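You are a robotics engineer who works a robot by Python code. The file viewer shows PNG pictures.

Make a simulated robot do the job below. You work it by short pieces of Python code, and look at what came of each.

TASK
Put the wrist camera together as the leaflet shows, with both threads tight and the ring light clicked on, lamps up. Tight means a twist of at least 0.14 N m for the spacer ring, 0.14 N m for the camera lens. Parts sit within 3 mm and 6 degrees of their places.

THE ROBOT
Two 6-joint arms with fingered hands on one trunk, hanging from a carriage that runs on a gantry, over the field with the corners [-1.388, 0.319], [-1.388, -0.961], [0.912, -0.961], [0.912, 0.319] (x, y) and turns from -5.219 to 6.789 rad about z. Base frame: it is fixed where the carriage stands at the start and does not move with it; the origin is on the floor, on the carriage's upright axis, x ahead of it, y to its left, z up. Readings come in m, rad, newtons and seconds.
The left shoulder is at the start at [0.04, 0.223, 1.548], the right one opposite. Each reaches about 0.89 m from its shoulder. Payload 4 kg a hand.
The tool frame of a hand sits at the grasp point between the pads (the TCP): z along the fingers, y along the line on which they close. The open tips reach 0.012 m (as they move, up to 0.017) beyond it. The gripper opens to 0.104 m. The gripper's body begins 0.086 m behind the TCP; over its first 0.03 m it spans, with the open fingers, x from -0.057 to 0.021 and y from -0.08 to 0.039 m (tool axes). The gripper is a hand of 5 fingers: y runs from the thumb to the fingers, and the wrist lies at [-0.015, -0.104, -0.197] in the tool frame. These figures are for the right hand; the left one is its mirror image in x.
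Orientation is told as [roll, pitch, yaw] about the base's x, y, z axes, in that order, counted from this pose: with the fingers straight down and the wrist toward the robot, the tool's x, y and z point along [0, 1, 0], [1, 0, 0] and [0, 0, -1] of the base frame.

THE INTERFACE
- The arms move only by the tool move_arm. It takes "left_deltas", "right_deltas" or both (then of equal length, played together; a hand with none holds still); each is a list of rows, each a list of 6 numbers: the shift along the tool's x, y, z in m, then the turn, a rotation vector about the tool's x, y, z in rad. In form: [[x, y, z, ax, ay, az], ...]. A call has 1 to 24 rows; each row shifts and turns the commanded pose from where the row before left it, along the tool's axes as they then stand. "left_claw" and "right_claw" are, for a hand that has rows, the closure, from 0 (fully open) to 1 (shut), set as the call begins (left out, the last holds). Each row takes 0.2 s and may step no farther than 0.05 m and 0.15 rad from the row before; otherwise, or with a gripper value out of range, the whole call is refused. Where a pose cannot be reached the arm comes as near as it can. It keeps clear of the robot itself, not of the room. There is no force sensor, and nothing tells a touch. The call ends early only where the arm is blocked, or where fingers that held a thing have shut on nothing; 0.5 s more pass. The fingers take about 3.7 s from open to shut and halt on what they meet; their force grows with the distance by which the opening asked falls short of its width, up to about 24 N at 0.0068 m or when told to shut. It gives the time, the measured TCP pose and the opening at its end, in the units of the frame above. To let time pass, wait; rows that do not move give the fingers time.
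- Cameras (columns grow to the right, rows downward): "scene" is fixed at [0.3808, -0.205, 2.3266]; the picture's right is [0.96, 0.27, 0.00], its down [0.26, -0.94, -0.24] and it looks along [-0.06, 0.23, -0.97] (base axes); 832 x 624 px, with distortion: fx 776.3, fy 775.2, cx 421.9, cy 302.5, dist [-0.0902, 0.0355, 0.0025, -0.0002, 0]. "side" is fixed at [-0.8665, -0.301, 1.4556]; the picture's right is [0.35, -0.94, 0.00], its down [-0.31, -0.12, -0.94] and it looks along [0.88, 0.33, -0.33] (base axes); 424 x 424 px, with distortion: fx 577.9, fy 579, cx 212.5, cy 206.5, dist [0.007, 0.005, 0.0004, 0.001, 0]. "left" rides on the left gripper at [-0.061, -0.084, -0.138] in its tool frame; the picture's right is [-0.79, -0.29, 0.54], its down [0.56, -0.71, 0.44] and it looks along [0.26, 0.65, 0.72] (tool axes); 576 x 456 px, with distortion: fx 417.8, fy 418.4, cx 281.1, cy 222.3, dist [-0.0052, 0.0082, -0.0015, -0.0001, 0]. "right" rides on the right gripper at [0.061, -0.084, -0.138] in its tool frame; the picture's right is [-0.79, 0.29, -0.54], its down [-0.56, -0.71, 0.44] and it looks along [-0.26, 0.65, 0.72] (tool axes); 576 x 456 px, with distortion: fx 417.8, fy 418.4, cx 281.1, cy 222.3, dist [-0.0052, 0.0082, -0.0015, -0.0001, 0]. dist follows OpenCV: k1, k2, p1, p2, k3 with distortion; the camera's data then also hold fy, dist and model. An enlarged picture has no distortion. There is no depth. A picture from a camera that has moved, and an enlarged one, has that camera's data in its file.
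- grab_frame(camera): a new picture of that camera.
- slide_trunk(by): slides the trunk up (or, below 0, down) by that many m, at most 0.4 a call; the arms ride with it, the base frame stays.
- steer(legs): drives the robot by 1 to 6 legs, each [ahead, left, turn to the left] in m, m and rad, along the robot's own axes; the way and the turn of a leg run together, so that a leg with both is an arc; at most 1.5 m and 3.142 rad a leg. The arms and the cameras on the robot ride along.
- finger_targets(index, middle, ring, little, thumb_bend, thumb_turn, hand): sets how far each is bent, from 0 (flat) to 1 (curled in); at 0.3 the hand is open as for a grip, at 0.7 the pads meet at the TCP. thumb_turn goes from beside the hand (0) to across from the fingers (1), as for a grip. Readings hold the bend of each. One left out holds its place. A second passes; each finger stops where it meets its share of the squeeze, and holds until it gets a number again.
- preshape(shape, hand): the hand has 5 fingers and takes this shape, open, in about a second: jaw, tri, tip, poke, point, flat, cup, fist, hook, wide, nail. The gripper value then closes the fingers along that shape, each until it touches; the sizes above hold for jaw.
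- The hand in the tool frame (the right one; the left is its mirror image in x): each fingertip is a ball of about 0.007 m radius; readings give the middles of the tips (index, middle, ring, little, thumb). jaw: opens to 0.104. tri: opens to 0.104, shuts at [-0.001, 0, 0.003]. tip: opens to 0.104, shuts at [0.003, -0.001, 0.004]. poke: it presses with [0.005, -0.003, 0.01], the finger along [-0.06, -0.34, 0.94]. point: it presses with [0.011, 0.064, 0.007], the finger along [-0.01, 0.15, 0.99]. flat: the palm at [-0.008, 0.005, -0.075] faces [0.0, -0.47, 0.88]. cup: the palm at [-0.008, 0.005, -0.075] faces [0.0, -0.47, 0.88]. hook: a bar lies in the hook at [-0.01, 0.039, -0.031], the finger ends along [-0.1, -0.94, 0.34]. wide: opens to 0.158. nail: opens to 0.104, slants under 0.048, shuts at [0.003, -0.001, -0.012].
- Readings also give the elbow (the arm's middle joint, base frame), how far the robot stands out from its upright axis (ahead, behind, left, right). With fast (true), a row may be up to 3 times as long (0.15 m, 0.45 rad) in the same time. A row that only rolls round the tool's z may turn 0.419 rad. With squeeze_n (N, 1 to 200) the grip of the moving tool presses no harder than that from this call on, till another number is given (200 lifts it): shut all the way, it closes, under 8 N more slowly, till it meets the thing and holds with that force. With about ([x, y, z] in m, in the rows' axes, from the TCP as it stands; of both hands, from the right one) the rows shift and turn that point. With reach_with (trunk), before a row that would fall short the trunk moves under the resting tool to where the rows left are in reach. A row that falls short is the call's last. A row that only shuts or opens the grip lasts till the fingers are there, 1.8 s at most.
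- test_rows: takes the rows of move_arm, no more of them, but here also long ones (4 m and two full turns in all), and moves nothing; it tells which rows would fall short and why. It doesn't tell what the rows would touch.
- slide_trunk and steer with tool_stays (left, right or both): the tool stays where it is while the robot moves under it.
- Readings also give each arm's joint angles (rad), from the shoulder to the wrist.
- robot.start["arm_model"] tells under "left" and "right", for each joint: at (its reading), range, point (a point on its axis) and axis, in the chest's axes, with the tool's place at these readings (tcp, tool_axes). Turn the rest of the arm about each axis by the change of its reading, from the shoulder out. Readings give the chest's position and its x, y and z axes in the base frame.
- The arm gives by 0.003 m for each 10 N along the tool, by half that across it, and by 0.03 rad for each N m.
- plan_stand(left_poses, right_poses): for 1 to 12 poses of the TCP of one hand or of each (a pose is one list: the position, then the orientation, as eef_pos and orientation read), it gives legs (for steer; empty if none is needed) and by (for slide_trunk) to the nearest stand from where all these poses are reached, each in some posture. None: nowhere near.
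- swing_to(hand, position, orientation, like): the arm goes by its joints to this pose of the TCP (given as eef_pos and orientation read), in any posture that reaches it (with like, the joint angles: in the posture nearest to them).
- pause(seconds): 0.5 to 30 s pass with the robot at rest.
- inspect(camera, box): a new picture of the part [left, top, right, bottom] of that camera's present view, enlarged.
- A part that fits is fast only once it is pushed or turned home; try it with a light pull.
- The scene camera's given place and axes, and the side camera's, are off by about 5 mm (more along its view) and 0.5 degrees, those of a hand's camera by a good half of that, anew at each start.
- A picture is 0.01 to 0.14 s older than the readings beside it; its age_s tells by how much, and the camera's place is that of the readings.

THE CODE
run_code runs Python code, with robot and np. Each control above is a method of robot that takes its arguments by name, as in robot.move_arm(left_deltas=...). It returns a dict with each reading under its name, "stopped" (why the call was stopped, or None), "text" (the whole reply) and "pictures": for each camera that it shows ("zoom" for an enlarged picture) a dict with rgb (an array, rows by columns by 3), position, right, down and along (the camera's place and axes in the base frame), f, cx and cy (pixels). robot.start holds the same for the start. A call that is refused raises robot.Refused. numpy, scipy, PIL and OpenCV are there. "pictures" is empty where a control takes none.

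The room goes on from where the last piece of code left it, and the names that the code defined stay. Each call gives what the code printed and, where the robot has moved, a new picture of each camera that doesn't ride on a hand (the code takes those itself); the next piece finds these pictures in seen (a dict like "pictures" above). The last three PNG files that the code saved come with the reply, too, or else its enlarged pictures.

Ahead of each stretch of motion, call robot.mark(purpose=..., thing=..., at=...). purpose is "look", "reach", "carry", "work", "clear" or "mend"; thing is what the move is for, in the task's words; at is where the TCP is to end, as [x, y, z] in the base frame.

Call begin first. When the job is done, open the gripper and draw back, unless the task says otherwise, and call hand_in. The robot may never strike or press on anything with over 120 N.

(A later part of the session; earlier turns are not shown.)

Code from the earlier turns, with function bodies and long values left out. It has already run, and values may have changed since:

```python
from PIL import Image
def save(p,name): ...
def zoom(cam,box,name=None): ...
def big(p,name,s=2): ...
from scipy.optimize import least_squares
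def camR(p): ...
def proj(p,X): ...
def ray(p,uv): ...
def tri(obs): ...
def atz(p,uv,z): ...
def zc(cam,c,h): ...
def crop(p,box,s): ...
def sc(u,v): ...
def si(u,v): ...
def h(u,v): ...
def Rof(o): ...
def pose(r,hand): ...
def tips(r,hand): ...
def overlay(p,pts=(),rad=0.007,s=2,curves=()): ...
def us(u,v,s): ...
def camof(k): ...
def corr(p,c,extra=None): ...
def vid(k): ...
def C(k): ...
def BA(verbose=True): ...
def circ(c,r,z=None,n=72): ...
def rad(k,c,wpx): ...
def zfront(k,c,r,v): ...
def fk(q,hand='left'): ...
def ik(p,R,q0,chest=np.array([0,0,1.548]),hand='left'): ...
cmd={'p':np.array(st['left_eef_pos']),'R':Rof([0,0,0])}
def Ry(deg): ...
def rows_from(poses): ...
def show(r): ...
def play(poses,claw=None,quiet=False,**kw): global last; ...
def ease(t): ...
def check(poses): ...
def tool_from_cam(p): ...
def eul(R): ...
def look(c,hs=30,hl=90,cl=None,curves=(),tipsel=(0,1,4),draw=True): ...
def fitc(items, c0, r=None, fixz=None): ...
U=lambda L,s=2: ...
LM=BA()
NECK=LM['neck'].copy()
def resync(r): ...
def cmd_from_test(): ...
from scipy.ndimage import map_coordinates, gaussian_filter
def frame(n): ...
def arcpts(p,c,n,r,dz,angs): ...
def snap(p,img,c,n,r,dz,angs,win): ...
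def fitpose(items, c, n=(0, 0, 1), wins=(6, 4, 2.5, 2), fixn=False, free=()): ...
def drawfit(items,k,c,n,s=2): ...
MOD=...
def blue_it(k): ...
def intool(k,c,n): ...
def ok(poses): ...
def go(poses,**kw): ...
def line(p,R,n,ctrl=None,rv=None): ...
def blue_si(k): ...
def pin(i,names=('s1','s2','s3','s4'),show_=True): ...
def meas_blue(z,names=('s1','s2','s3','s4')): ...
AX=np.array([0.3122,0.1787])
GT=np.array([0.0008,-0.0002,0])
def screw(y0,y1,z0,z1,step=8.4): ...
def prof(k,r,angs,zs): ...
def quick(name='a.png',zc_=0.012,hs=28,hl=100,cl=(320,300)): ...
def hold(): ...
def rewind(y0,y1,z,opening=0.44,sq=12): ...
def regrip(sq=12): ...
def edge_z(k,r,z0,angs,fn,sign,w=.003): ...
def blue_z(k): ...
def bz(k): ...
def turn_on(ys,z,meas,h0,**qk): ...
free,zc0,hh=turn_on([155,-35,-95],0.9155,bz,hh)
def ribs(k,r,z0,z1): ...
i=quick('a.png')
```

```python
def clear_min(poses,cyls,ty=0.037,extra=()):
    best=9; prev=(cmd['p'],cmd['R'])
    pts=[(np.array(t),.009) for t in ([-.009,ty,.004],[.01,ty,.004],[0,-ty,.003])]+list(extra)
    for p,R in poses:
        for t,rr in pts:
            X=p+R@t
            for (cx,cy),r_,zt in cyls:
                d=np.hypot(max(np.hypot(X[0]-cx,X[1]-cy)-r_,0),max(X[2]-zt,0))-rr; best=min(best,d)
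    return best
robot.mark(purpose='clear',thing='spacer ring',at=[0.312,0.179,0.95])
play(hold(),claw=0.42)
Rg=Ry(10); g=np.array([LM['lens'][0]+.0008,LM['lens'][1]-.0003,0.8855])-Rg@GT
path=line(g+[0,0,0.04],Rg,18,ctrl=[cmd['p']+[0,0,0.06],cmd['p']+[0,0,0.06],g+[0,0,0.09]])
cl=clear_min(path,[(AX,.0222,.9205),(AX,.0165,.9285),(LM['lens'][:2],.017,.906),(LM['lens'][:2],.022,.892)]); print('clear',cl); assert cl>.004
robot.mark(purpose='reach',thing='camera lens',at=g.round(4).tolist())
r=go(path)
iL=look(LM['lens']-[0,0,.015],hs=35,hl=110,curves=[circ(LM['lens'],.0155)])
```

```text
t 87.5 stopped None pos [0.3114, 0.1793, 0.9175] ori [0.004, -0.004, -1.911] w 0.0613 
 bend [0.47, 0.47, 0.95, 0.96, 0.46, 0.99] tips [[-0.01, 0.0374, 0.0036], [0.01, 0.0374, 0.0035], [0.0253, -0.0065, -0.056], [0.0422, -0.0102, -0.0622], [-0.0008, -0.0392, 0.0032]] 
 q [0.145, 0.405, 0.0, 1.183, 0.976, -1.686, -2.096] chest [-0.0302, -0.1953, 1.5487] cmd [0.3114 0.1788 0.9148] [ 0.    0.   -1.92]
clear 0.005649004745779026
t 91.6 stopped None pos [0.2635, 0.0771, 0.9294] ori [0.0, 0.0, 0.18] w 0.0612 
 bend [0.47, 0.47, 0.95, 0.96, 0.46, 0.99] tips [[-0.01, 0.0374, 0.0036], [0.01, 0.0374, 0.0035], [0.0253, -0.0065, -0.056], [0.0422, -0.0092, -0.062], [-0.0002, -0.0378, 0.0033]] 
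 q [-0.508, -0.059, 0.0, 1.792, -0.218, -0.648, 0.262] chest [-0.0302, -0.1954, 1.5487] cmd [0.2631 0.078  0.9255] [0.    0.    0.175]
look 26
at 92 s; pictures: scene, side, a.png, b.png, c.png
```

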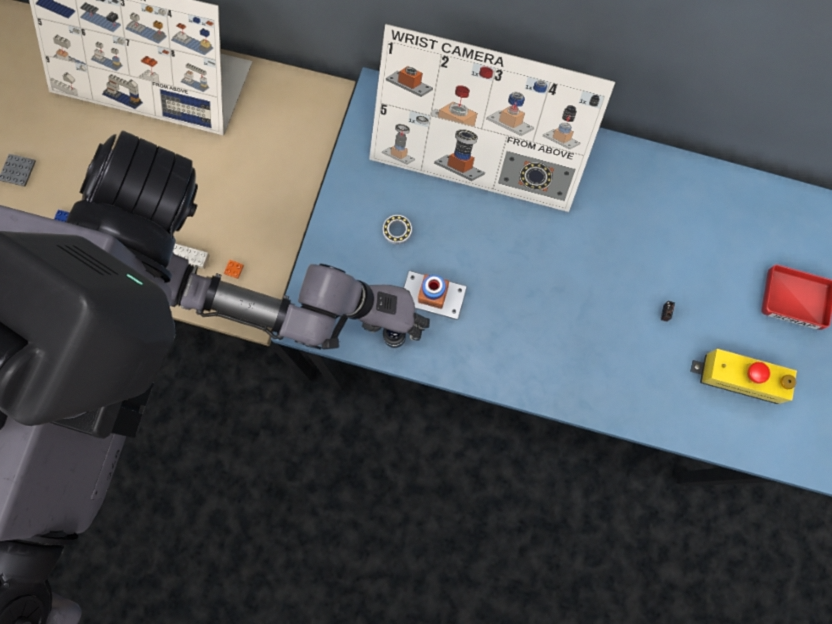

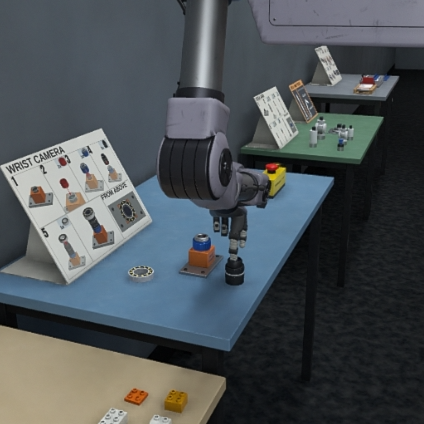

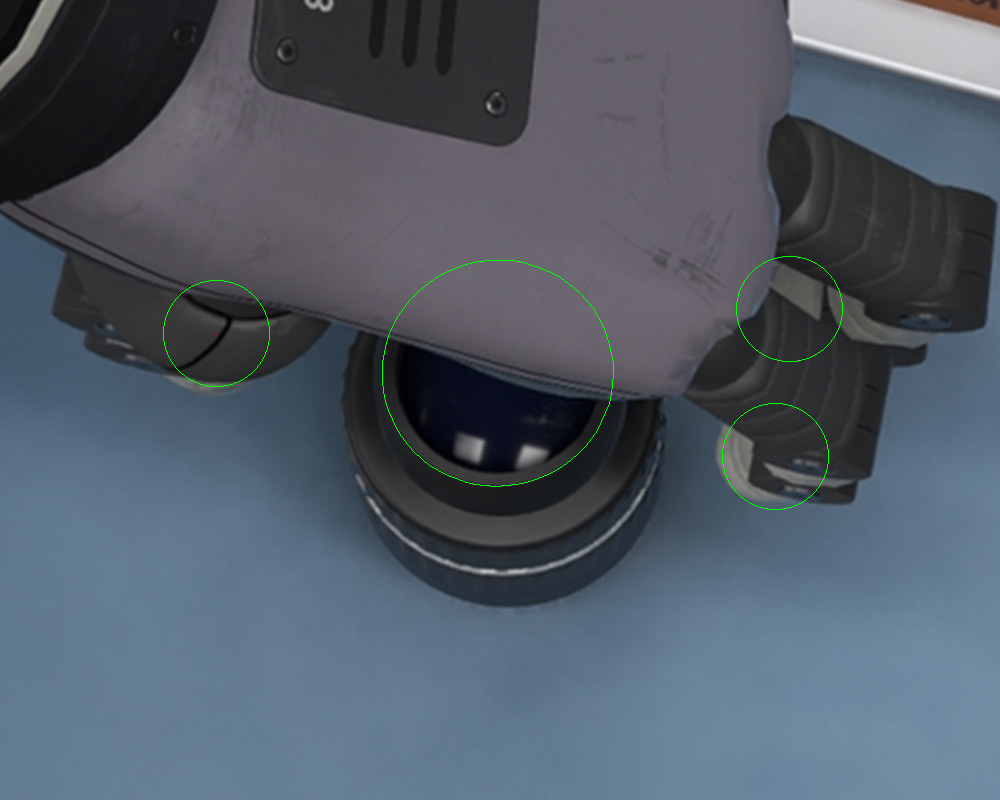

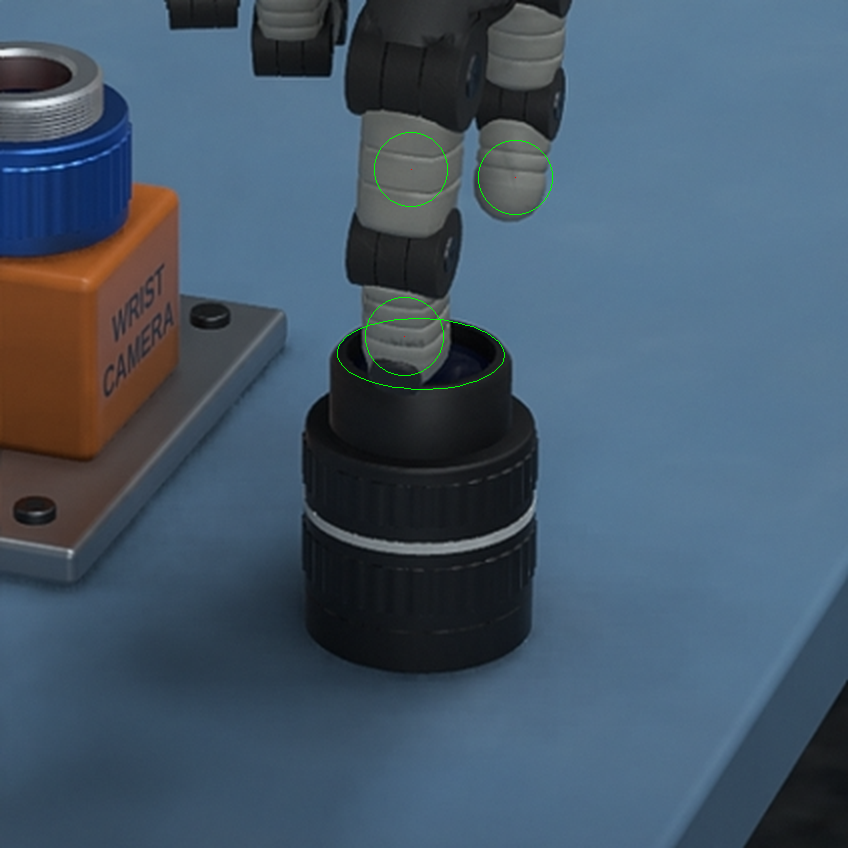

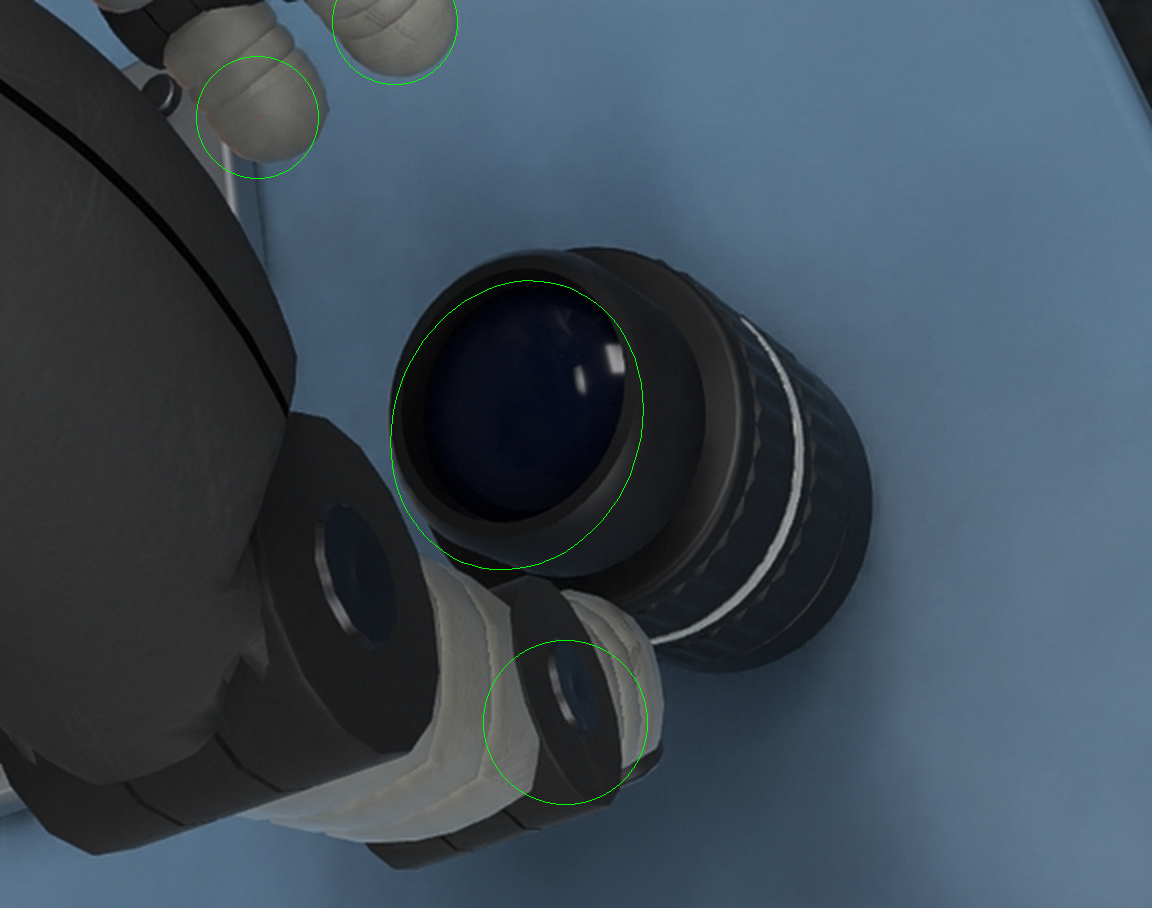

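```python
g=g+[-0.001,0.0015,-0.001]
r=go(line(g,Rg,4,ctrl=[g+[0,0,.02]]))
r=play(hold(),claw=1.0,squeeze_n=12)
iG=look(LM['lens']-[0,0,.015],hs=35,hl=110,cl=(310,300),tipsel=())
MOD.update({'l_in':[.0137,0],'l_far':[.0168,-.003],'l_nb':[.0169,-.014],'l_w':[.0216,-.0295],'l_bot':[.0212,-.0555]})
k='L%d'%iL
it=[(k,'l_in',[(-80,80)]),(k,'l_far',[(110,250)]),(k,'l_nb',[(-60,60)]),(k,'l_bot',[(-55,60)])]
c,n=fitpose(it,atz(C(k),us(514,394,2),LM['lens'][2]),fixn=True,wins=(6,4,3))
c,n=fitpose(it,c,fixn=True,wins=(3,3,2),free=[('l_in',0),('l_far',0),('l_nb',0)])
im=drawfit(it+[(k,'l_w',[(-55,60)])],k,c,n); Image.fromarray((255*(np.array(im)/255)**.6).astype(np.uint8)).save('a.png')
```

```text
t 92.7 stopped None pos [0.2644, 0.0786, 0.8892] ori [0.001, -0.003, 0.179] w 0.0612 
 bend [0.47, 0.47, 0.95, 0.96, 0.46, 0.99] tips [[-0.01, 0.0374, 0.0036], [0.01, 0.0374, 0.0035], [0.0253, -0.0065, -0.056], [0.0422, -0.0092, -0.062], [-0.0002, -0.0378, 0.0033]] 
 q [-0.464, -0.042, 0.0, 1.616, -0.253, -0.522, 0.321] chest [-0.0302, -0.1953, 1.5487] cmd [0.2621 0.0795 0.8845] [0.    0.    0.175]
t 94.6 stopped None pos [0.2624, 0.0783, 0.8887] ori [-0.001, -0.001, 0.179] w 0.034 
 bend [0.57, 0.58, 0.99, 1.0, 0.57, 1.0] tips [[-0.0082, 0.0228, 0.0035], [0.0102, 0.0236, 0.004], [0.0263, -0.007, -0.0616], [0.0422, -0.009, -0.0669], [0.0005, -0.0282, 0.0036]] 
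 q [-0.464, -0.044, 0.0, 1.616, -0.253, -0.52, 0.323] chest [-0.0302, -0.1953, 1.5487] cmd [0.2621 0.0795 0.8845] [0.    0.    0.175]
look 27
fit c [0.26492 0.07843 0.90655] n deg [0. 0.] med px 0.29 {}
fit c [0.265   0.07854 0.90629] n deg [0. 0.] med px 0.22 {'l_in': [0.01382, 0.0], 'l_far': [0.0171, -0.003], 'l_nb': [0.01687, -0.014]}
at 95 s; pictures: scene, side, b.png, c.png, a.png
```

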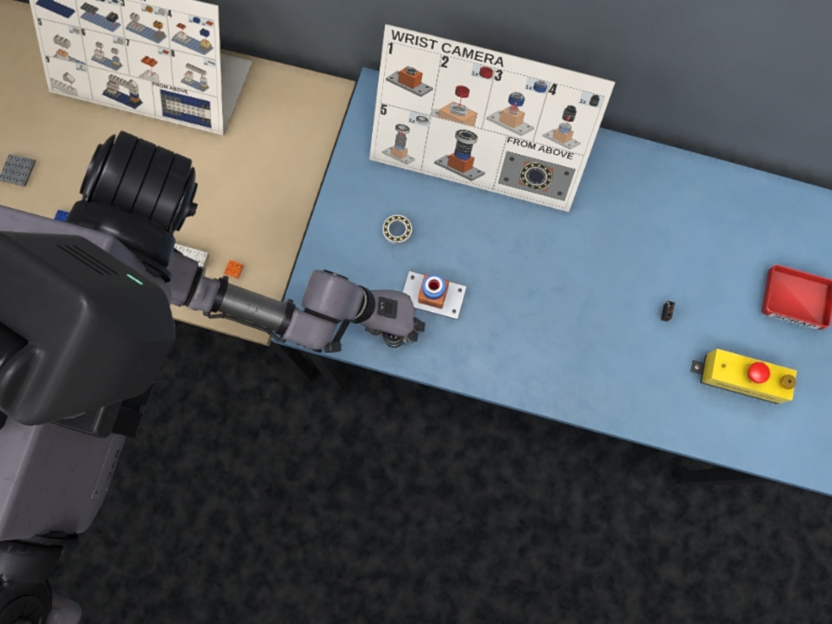

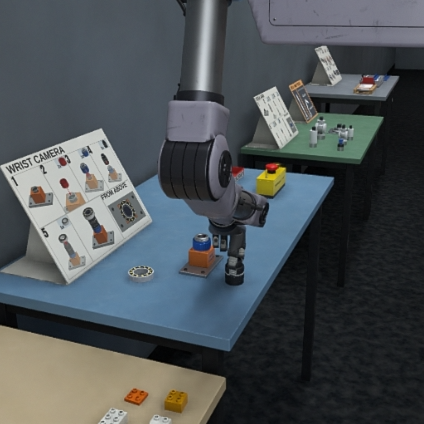

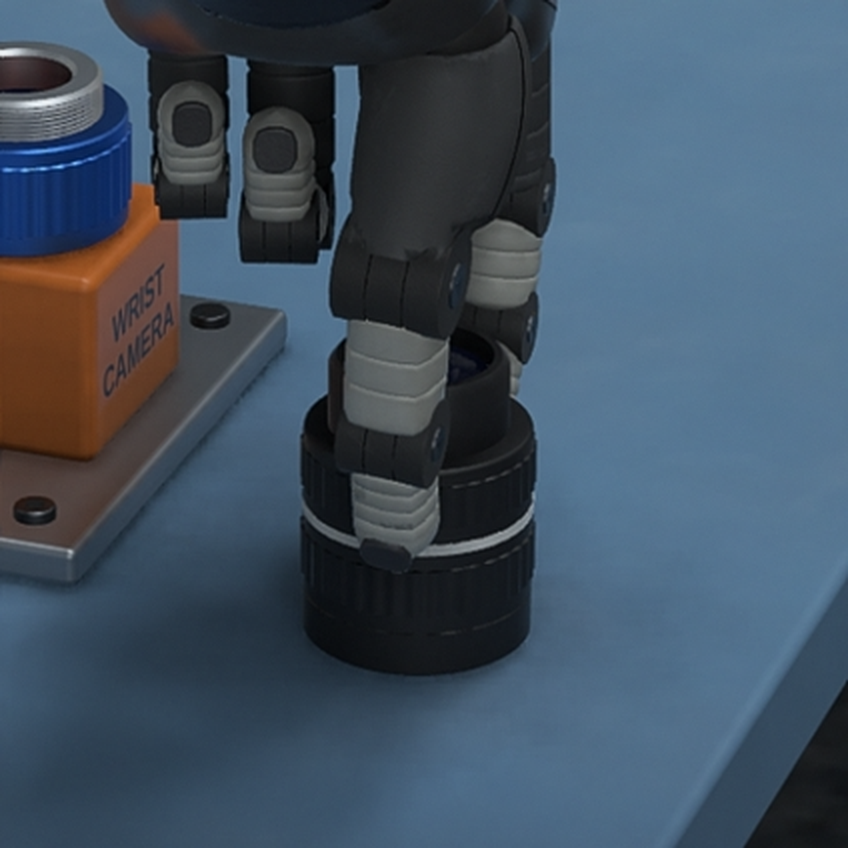

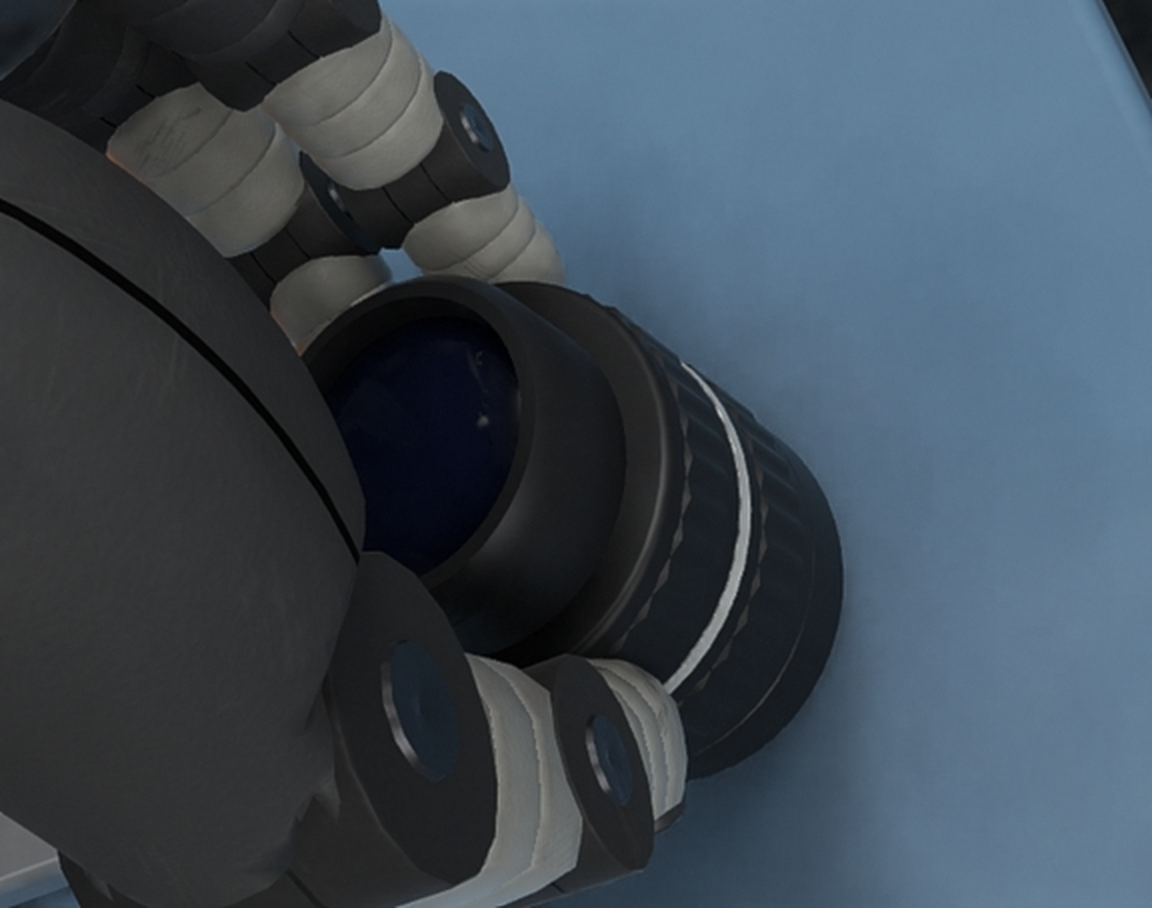

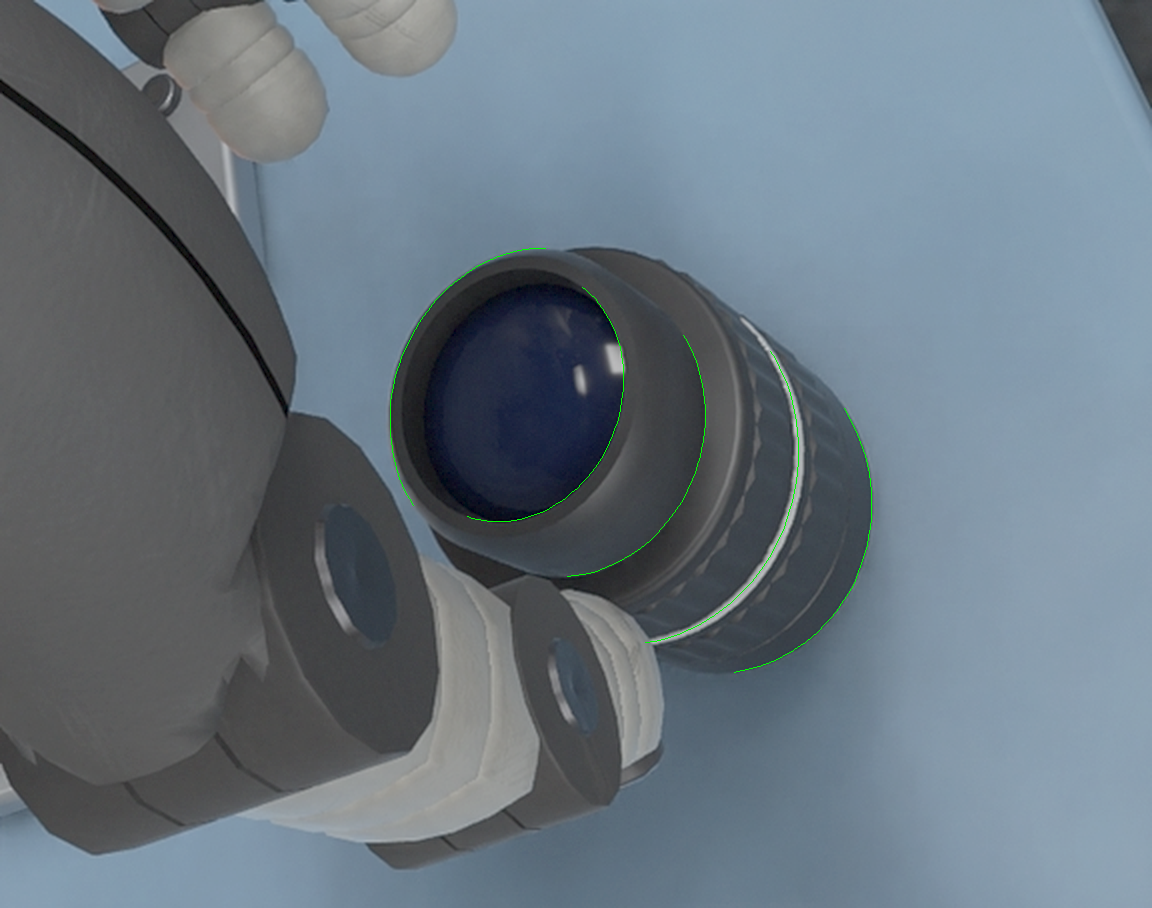

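```python
def lens_it(k): return [(k,'l_in',[(-55,85)]),(k,'l_far',[(100,165)]),(k,'l_nb',[(-45,60)]),(k,'l_bot',[(-40,60)])]
k='L%d'%iG; c,n=fitpose(lens_it(k),atz(C(k),us(405,440,2),LM['lens'][2]),wins=(10,8,6,4,3,3)); print(intool(k,c,n))
robot.mark(purpose='carry',thing='camera lens',at=[0.312,0.179,0.962])
r=robot.slide_trunk(by=0.05); last=r; cmd['p']=cmd['p']+[0,0,.05]; cmd_from_test(); show(r)
GTl=np.array([0.0008,-0.0014,0]); Rg=Ry(150); tgt=np.r_[AX,0.974]-Rg@GTl
path=line(tgt,Rg,21,ctrl=[cmd['p']+[0,0.04,0.055],tgt+[0,0,0.025]])
cl=min(np.hypot(max(np.linalg.norm(p[:2]-AX)-.0222-.022,0),max(p[2]-.038-.9287,0)) for p,R in path); print('clear',cl); assert cl>.006
r=go(path)
TOP=NECK+[0,0,.022]
i=look(TOP+[0,0,.02],hs=35,hl=110,cl=(310,300),tipsel=(),curves=[circ(TOP,.0155)])
```

```text
fit c [0.25893 0.07566 0.9114 ] n deg [-2.55 -1.1 ] med px 0.47 {}
(array([-0.00213871, -0.00476048, -0.02364294]), array([-0.01110692, -0.0463499 , -0.99886352]))
cmd fix [ 1.3  -0.71  3.68 -0.18  0.49  4.77] rms 0.00027
t 95.8 stopped None pos [0.2638, 0.079, 0.9391] ori [0.001, -0.003, 0.179] w 0.034 
 bend [0.57, 0.58, 1.0, 1.0, 0.57, 1.0] tips [[-0.0082, 0.0228, 0.0035], [0.0102, 0.0236, 0.004], [0.0272, -0.0041, -0.0658], [0.0422, -0.0068, -0.071], [0.0005, -0.0282, 0.0036]] 
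 q [-0.464, -0.042, 0.0, 1.616, -0.253, -0.522, 0.321] chest [-0.0299, -0.195, 1.5966] cmd [0.2634 0.0788 0.9382] [-0.     0.001  0.179]
clear 0.007299999999999973
t 100.4 stopped None pos [0.3106, 0.1799, 0.9742] ori [-0.004, -0.001, 2.619] w 0.034 
 bend [0.57, 0.58, 1.0, 1.0, 0.57, 1.0] tips [[-0.0082, 0.0228, 0.0035], [0.0102, 0.0236, 0.004], [0.0272, -0.0041, -0.0658], [0.0422, -0.0068, -0.071], [0.0005, -0.0282, 0.0036]] 
 q [0.182, 0.051, 0.0, 1.112, -0.284, -1.85, 2.594] chest [-0.0298, -0.195, 1.5967] cmd [0.3114 0.1801 0.974 ] [0.    0.    2.618]
look 28
at 100 s; pictures: scene, side, a.png, b.png, c.png
```

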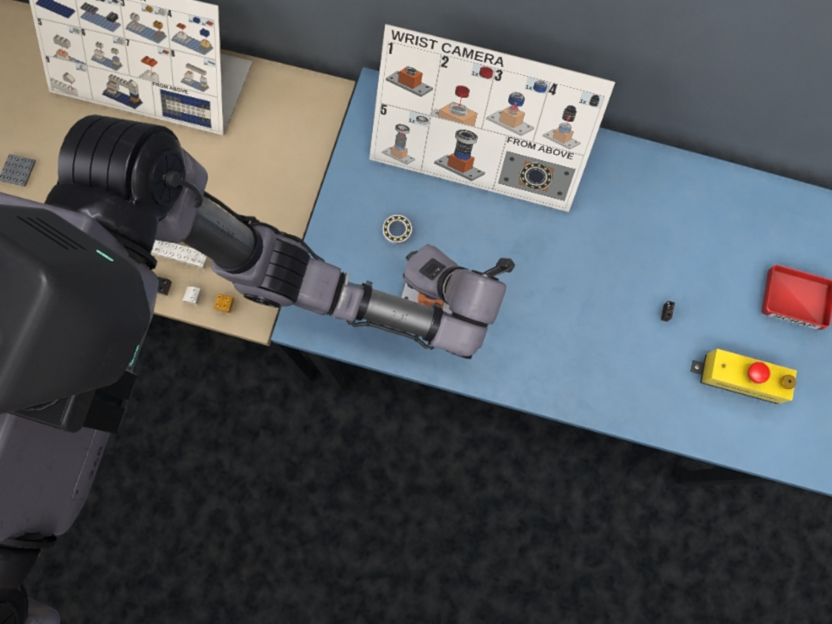

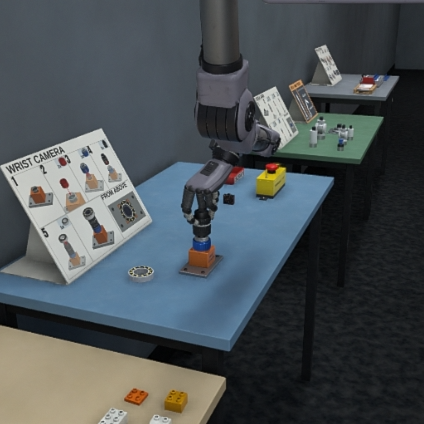

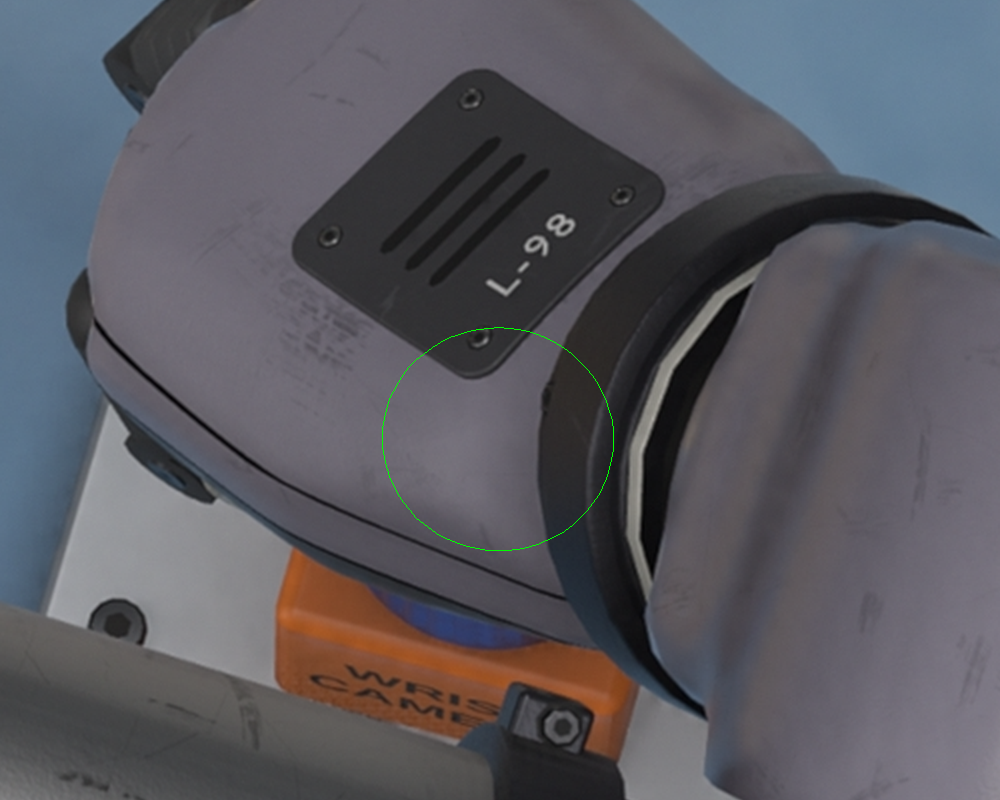

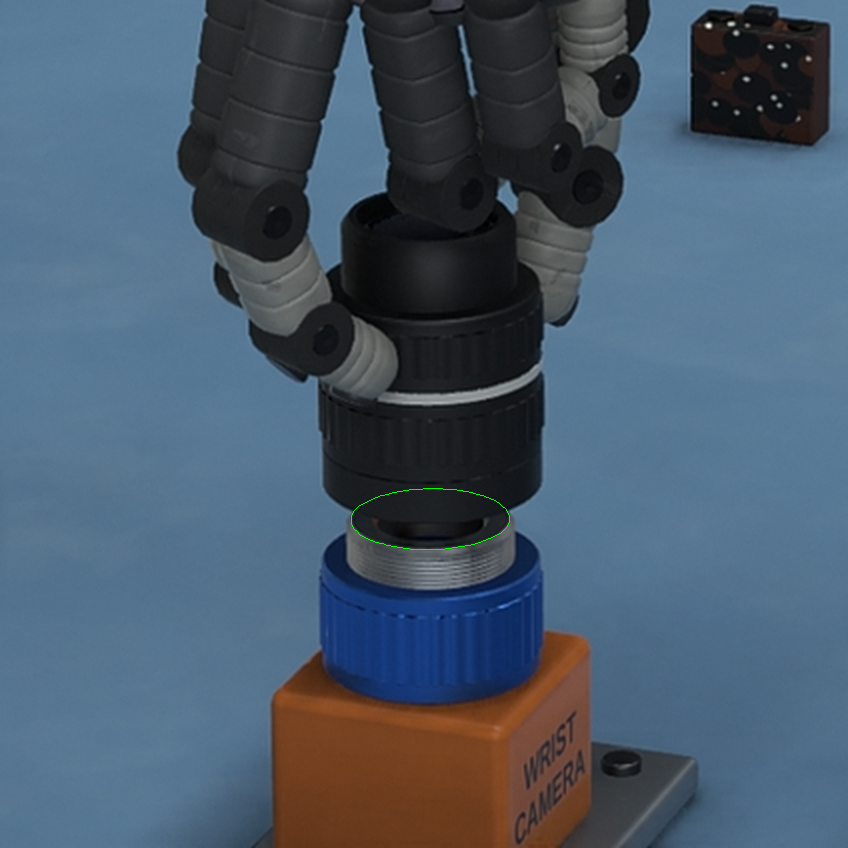

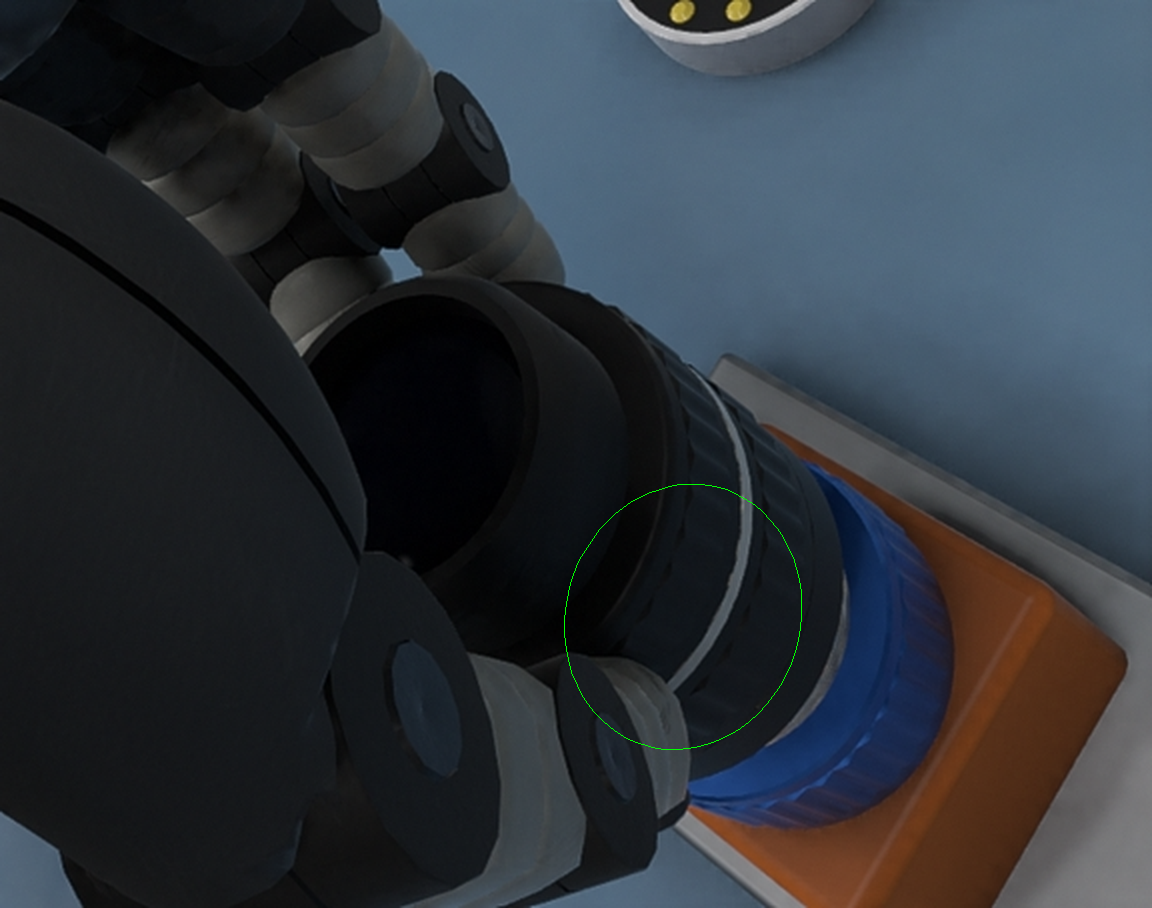

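```python
pin(i,('s3','s4'))
MOD.update({'l_w1':[.0216,-.0283],'l_w2':[.0216,-.0307]})
k='L%d'%iL
it=[(k,'l_in',[(-80,80)]),(k,'l_far',[(110,250)]),(k,'l_nb',[(-60,60)]),(k,'l_bot',[(-55,60)]),(k,'l_w1',[(-55,65)]),(k,'l_w2',[(-55,65)])]
c,n=fitpose(it,[0.265,0.07854,0.90629],fixn=True,wins=(2,2,2),free=[('l_w1',1),('l_w2',1)])
def lens_it(k): return [(k,'l_in',[(-55,85)]),(k,'l_far',[(100,165)]),(k,'l_w1',[(-30,65)]),(k,'l_w2',[(-30,65)]),(k,'l_bot',[(-40,60)])]
def lens_si(k): return [(k,'l_w1',[(-20,75)]),(k,'l_w2',[(-20,75)]),(k,'l_bot',[(-85,-45),(45,85)]),(k,'l_far',[(-120,-90)])]
k='L%d'%i; ks='si%d'%i
Xb,e=tri([(C(k),us(405,440,2)),(C(ks),us(428,222,2))]); print(Xb,e)
it=lens_it(k)+lens_si(ks)
c,n=fitpose(it,Xb,wins=(6,5,4,3,2,2,2)); print('bottom - top',((c-.0555*n-TOP)*1000).round(2))
def gam(im): return Image.fromarray((255*(np.array(im)/255)**.6).astype(np.uint8))
im=overlay(C(k),curves=[arcpts(C(k),c,n,*MOD[nm],np.arange(a,b+.1,3.)) for kk,nm,rg in it if kk==k for a,b in rg]+[arcpts(C(k),TOP,np.array([0,0,1.]),*MOD[nm],np.arange(-60,61,3.)) for nm in('b_nb','b_bot')])
gam(im).save('a.png'); gam(drawfit(it,ks,c,n,3).crop((400,250,900,950))).save('b.png')
```

```text
s4 [0.3 2.1 0. ] 0.59
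view [-1.25  1.56  0.01 -0.28 -0.23  0.22] [-0.   0.1]
fit c [0.26501 0.07857 0.90623] n deg [0. 0.] med px 0.22 {'l_w1': [0.0216, -0.02815], 'l_w2': [0.0216, -0.03092]}
[0.31240938 0.17932781 0.99010079] [np.float64(0.00010080651591771023), np.float64(0.00010080651591776462)]
fit c [0.3131  0.17974 0.99106] n deg [1.22 0.59] med px 0.51 {}
bottom - top [0.49 0.14 6.92]
at 100 s; pictures: c.png, a.png, b.png
```

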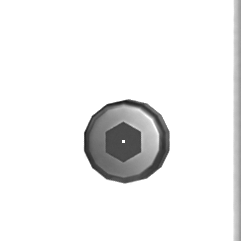

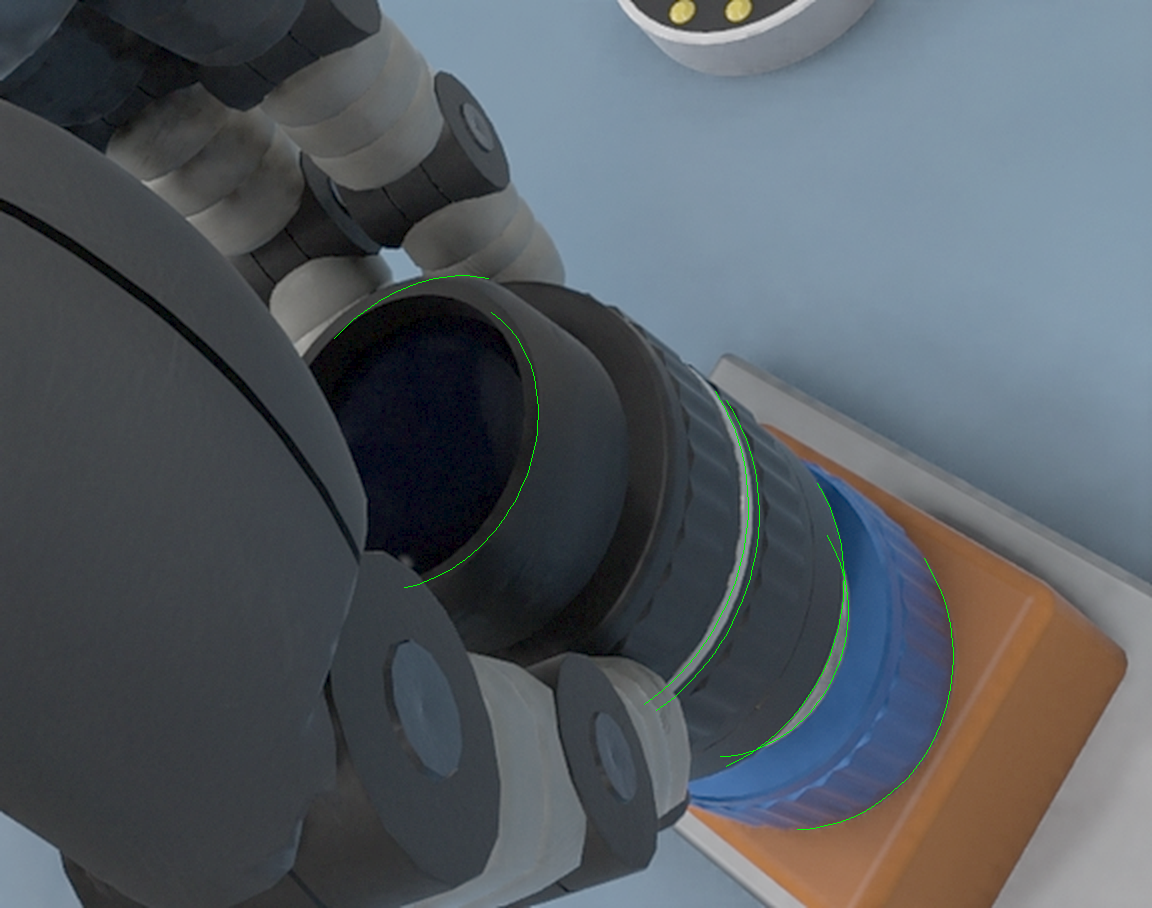

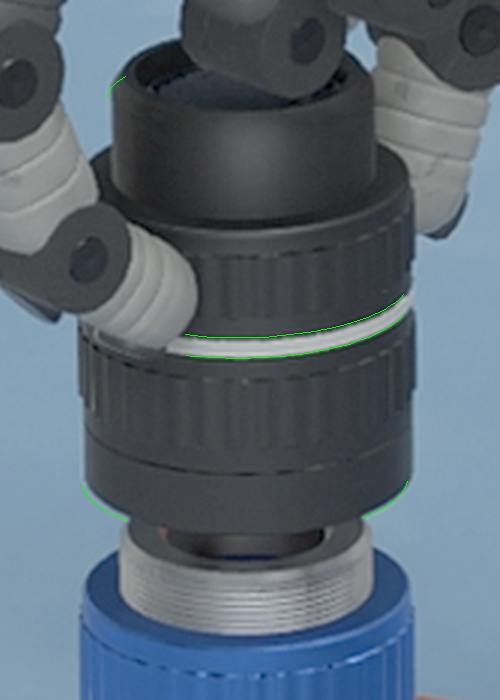

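```python
def fitman(pts,c):
    A=np.arange(-180,180,.25)
    def res(x):
        n=np.array([x[3],x[4],1]); out=[]
        for kk,(r_,dz),uvs in pts:
            p=C(kk); Q=proj(p,arcpts(p,x[:3],n,r_,dz,A)); Tn=np.roll(Q,-1,0)-np.roll(Q,1,0); Tn/=np.linalg.norm(Tn,axis=1)[:,None]
            for uv in uvs:
                d=Q-uv; j=np.linalg.norm(d,axis=1).argmin(); out.append(d[j,0]*Tn[j,1]-d[j,1]*Tn[j,0])
        return np.array(out)
    s=least_squares(res,np.r_[c,0,0],x_scale=[.001]*3+[.03]*2); n=np.array([s.x[3],s.x[4],1]); n/=np.linalg.norm(n); print(s.x[:3].round(5),np.degrees(n[:2]).round(2),s.fun.round(1)); return s.x[:3],n
c,n=fitman([(k,MOD['l_in'],U([(523,410),(510,345),(510,480),(470,535),(430,296),(350,335)])),(k,MOD['l_w'],U([(745,510),(735,590),(699,660),(724,420)])),(k,MOD['l_bot'],U([(843,580),(820,488),(825,675),(760,745)])),
 (ks,MOD['l_w'],U([(640,598),(750,580),(800,554)],3)),(ks,MOD['l_bot'],U([(495,752),(520,768),(780,762),(805,740)],3))],Xb)
c,n=fitpose(it,c,n,wins=(2,2,2)); print('bottom - top',((c-.0555*n-TOP)*1000).round(2)); gam(drawfit(it,k,c,n)).save('a.png')
cmd_from_test()
```

```text
[0.31225 0.17916 0.9914 ] [-0.19  0.29] [-0.7  0.5  0.  -2.2  0.4 -3.7 -1.   1.1  1.8 -1.7 -0.3  0.3  1.3 -2.3
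 -0.7 -1.6 -1.5  0.9  0.8  0.5 -0.2]
fit c [0.31222 0.17924 0.99162] n deg [-0.21  0.21] med px 0.2 {}
bottom - top [1.   0.01 7.47]
cmd fix [ 0.01  0.18 -0.1  -0.15  0.82  0.53] rms 0.00027
at 100 s; pictures: scene, side, a.png
```

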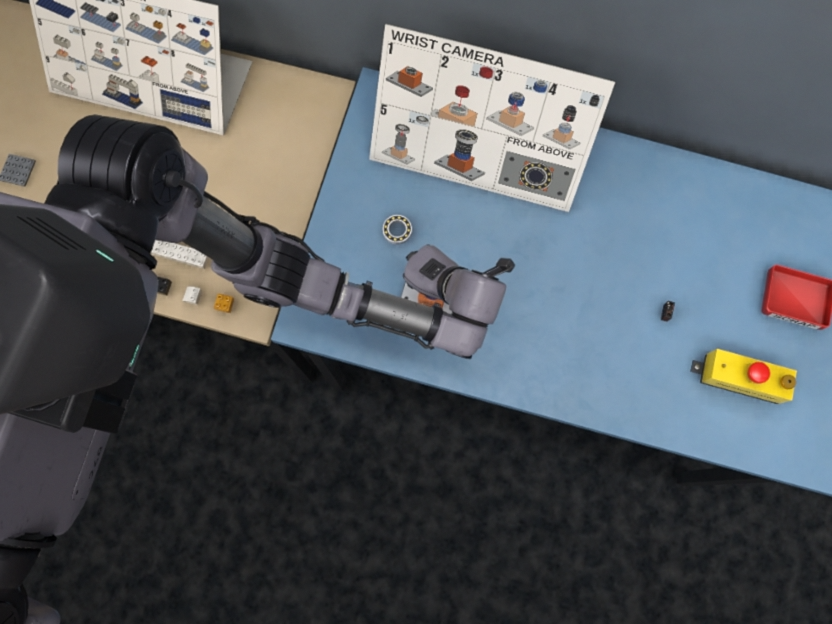

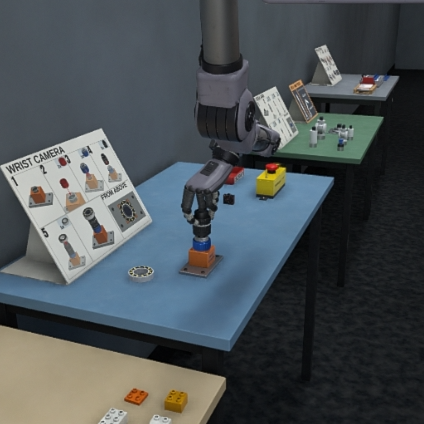

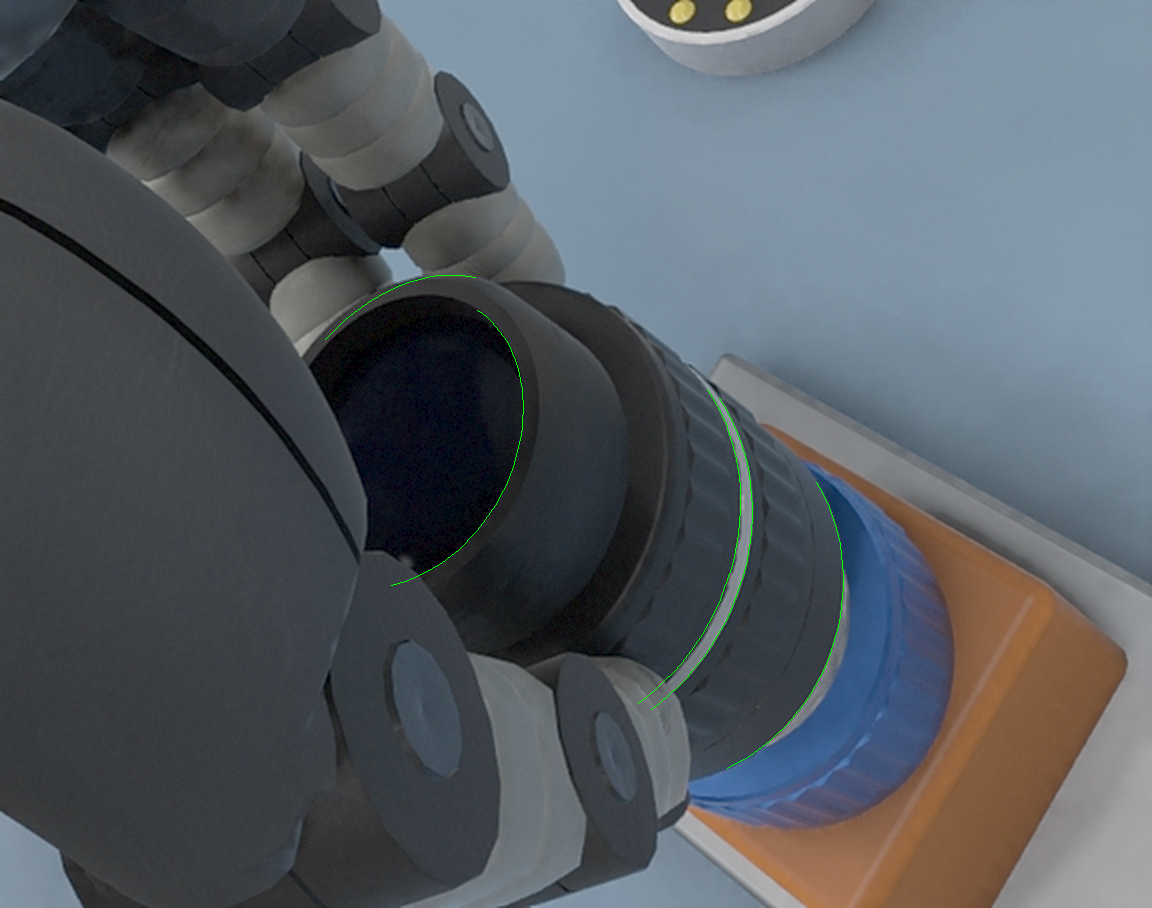

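```python
tgt=cmd['p']+[-0.0009,0,0]; tgt[2]=0.960
r=go(line(tgt,Ry(150),6,ctrl=[tgt+[0,0,0.011],tgt+[0,0,0.005]]))
QK=dict(zc_=0.04,hs=30,hl=110,cl=(310,300))
def lz(k):
    f=lambda P:P.sum(1); A=np.arange(-70,71,2)
    a=edge_z(k,.0216,TOP[2]-.0065+.0273,A,f,-1,w=.004); b=edge_z(k,.0216,TOP[2]-.0065+.0246,A,f,1,w=.004)
    lo=edge_z(k,.0212,TOP[2]-.0065,np.arange(-60,61,2),lambda P:P[:,2]-P[:,0],-1,w=.003)
    v=[(a[0]-.02735-TOP[2])*1000,(b[0]-.02458-TOP[2])*1000,(lo[0]-TOP[2])*1000]; print('   band/bottom',np.round(v,2),round(a[1],2),round(b[1],2),round(lo[1],2)); return (v[0]+v[1])/2
i=quick('a.png',**QK); hh=lz('si%d'%i); print(i,hh)
pin(i,('s3','s4'),show_=False); k='L%d'%i; it=lens_it(k)+lens_si('si%d'%i)[:2]
c,n=fitpose(it,TOP+[0,0,.0555+hh/1000],wins=(3,2,2,2)); print('bottom - top',((c-.0555*n-TOP)*1000).round(2)); gam(drawfit(it,k,c,n)).save('b.png')
```

```text
t 101.9 stopped None pos [0.3106, 0.1804, 0.9607] ori [-0.004, -0.003, 2.619] w 0.0341 
 bend [0.58, 0.58, 1.0, 1.0, 0.57, 1.0] tips [[-0.0082, 0.0228, 0.0035], [0.0102, 0.0236, 0.004], [0.0272, -0.0041, -0.0658], [0.0422, -0.0068, -0.071], [0.0005, -0.0282, 0.0036]] 
 q [0.195, 0.049, 0.0, 1.049, -0.283, -1.803, 2.606] chest [-0.0298, -0.195, 1.5968] cmd [0.3105 0.1803 0.96  ] [0.    0.    2.618]
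   band/bottom [-4.99 -4.47 -7.66] 0.75 0.73 0.67
29 -4.728258345422454
s4 [0.2 2.6 0. ] 0.59
view [-1.41  2.03 -0.03 -0.36 -0.24  0.26] [-0.   0.1]
fit c [0.31146 0.17927 0.97937] n deg [-0.2  -0.05] med px 0.25 {}
bottom - top [ 0.22  0.3  -4.78]
at 102 s; pictures: scene, side, a.png, b.png
```

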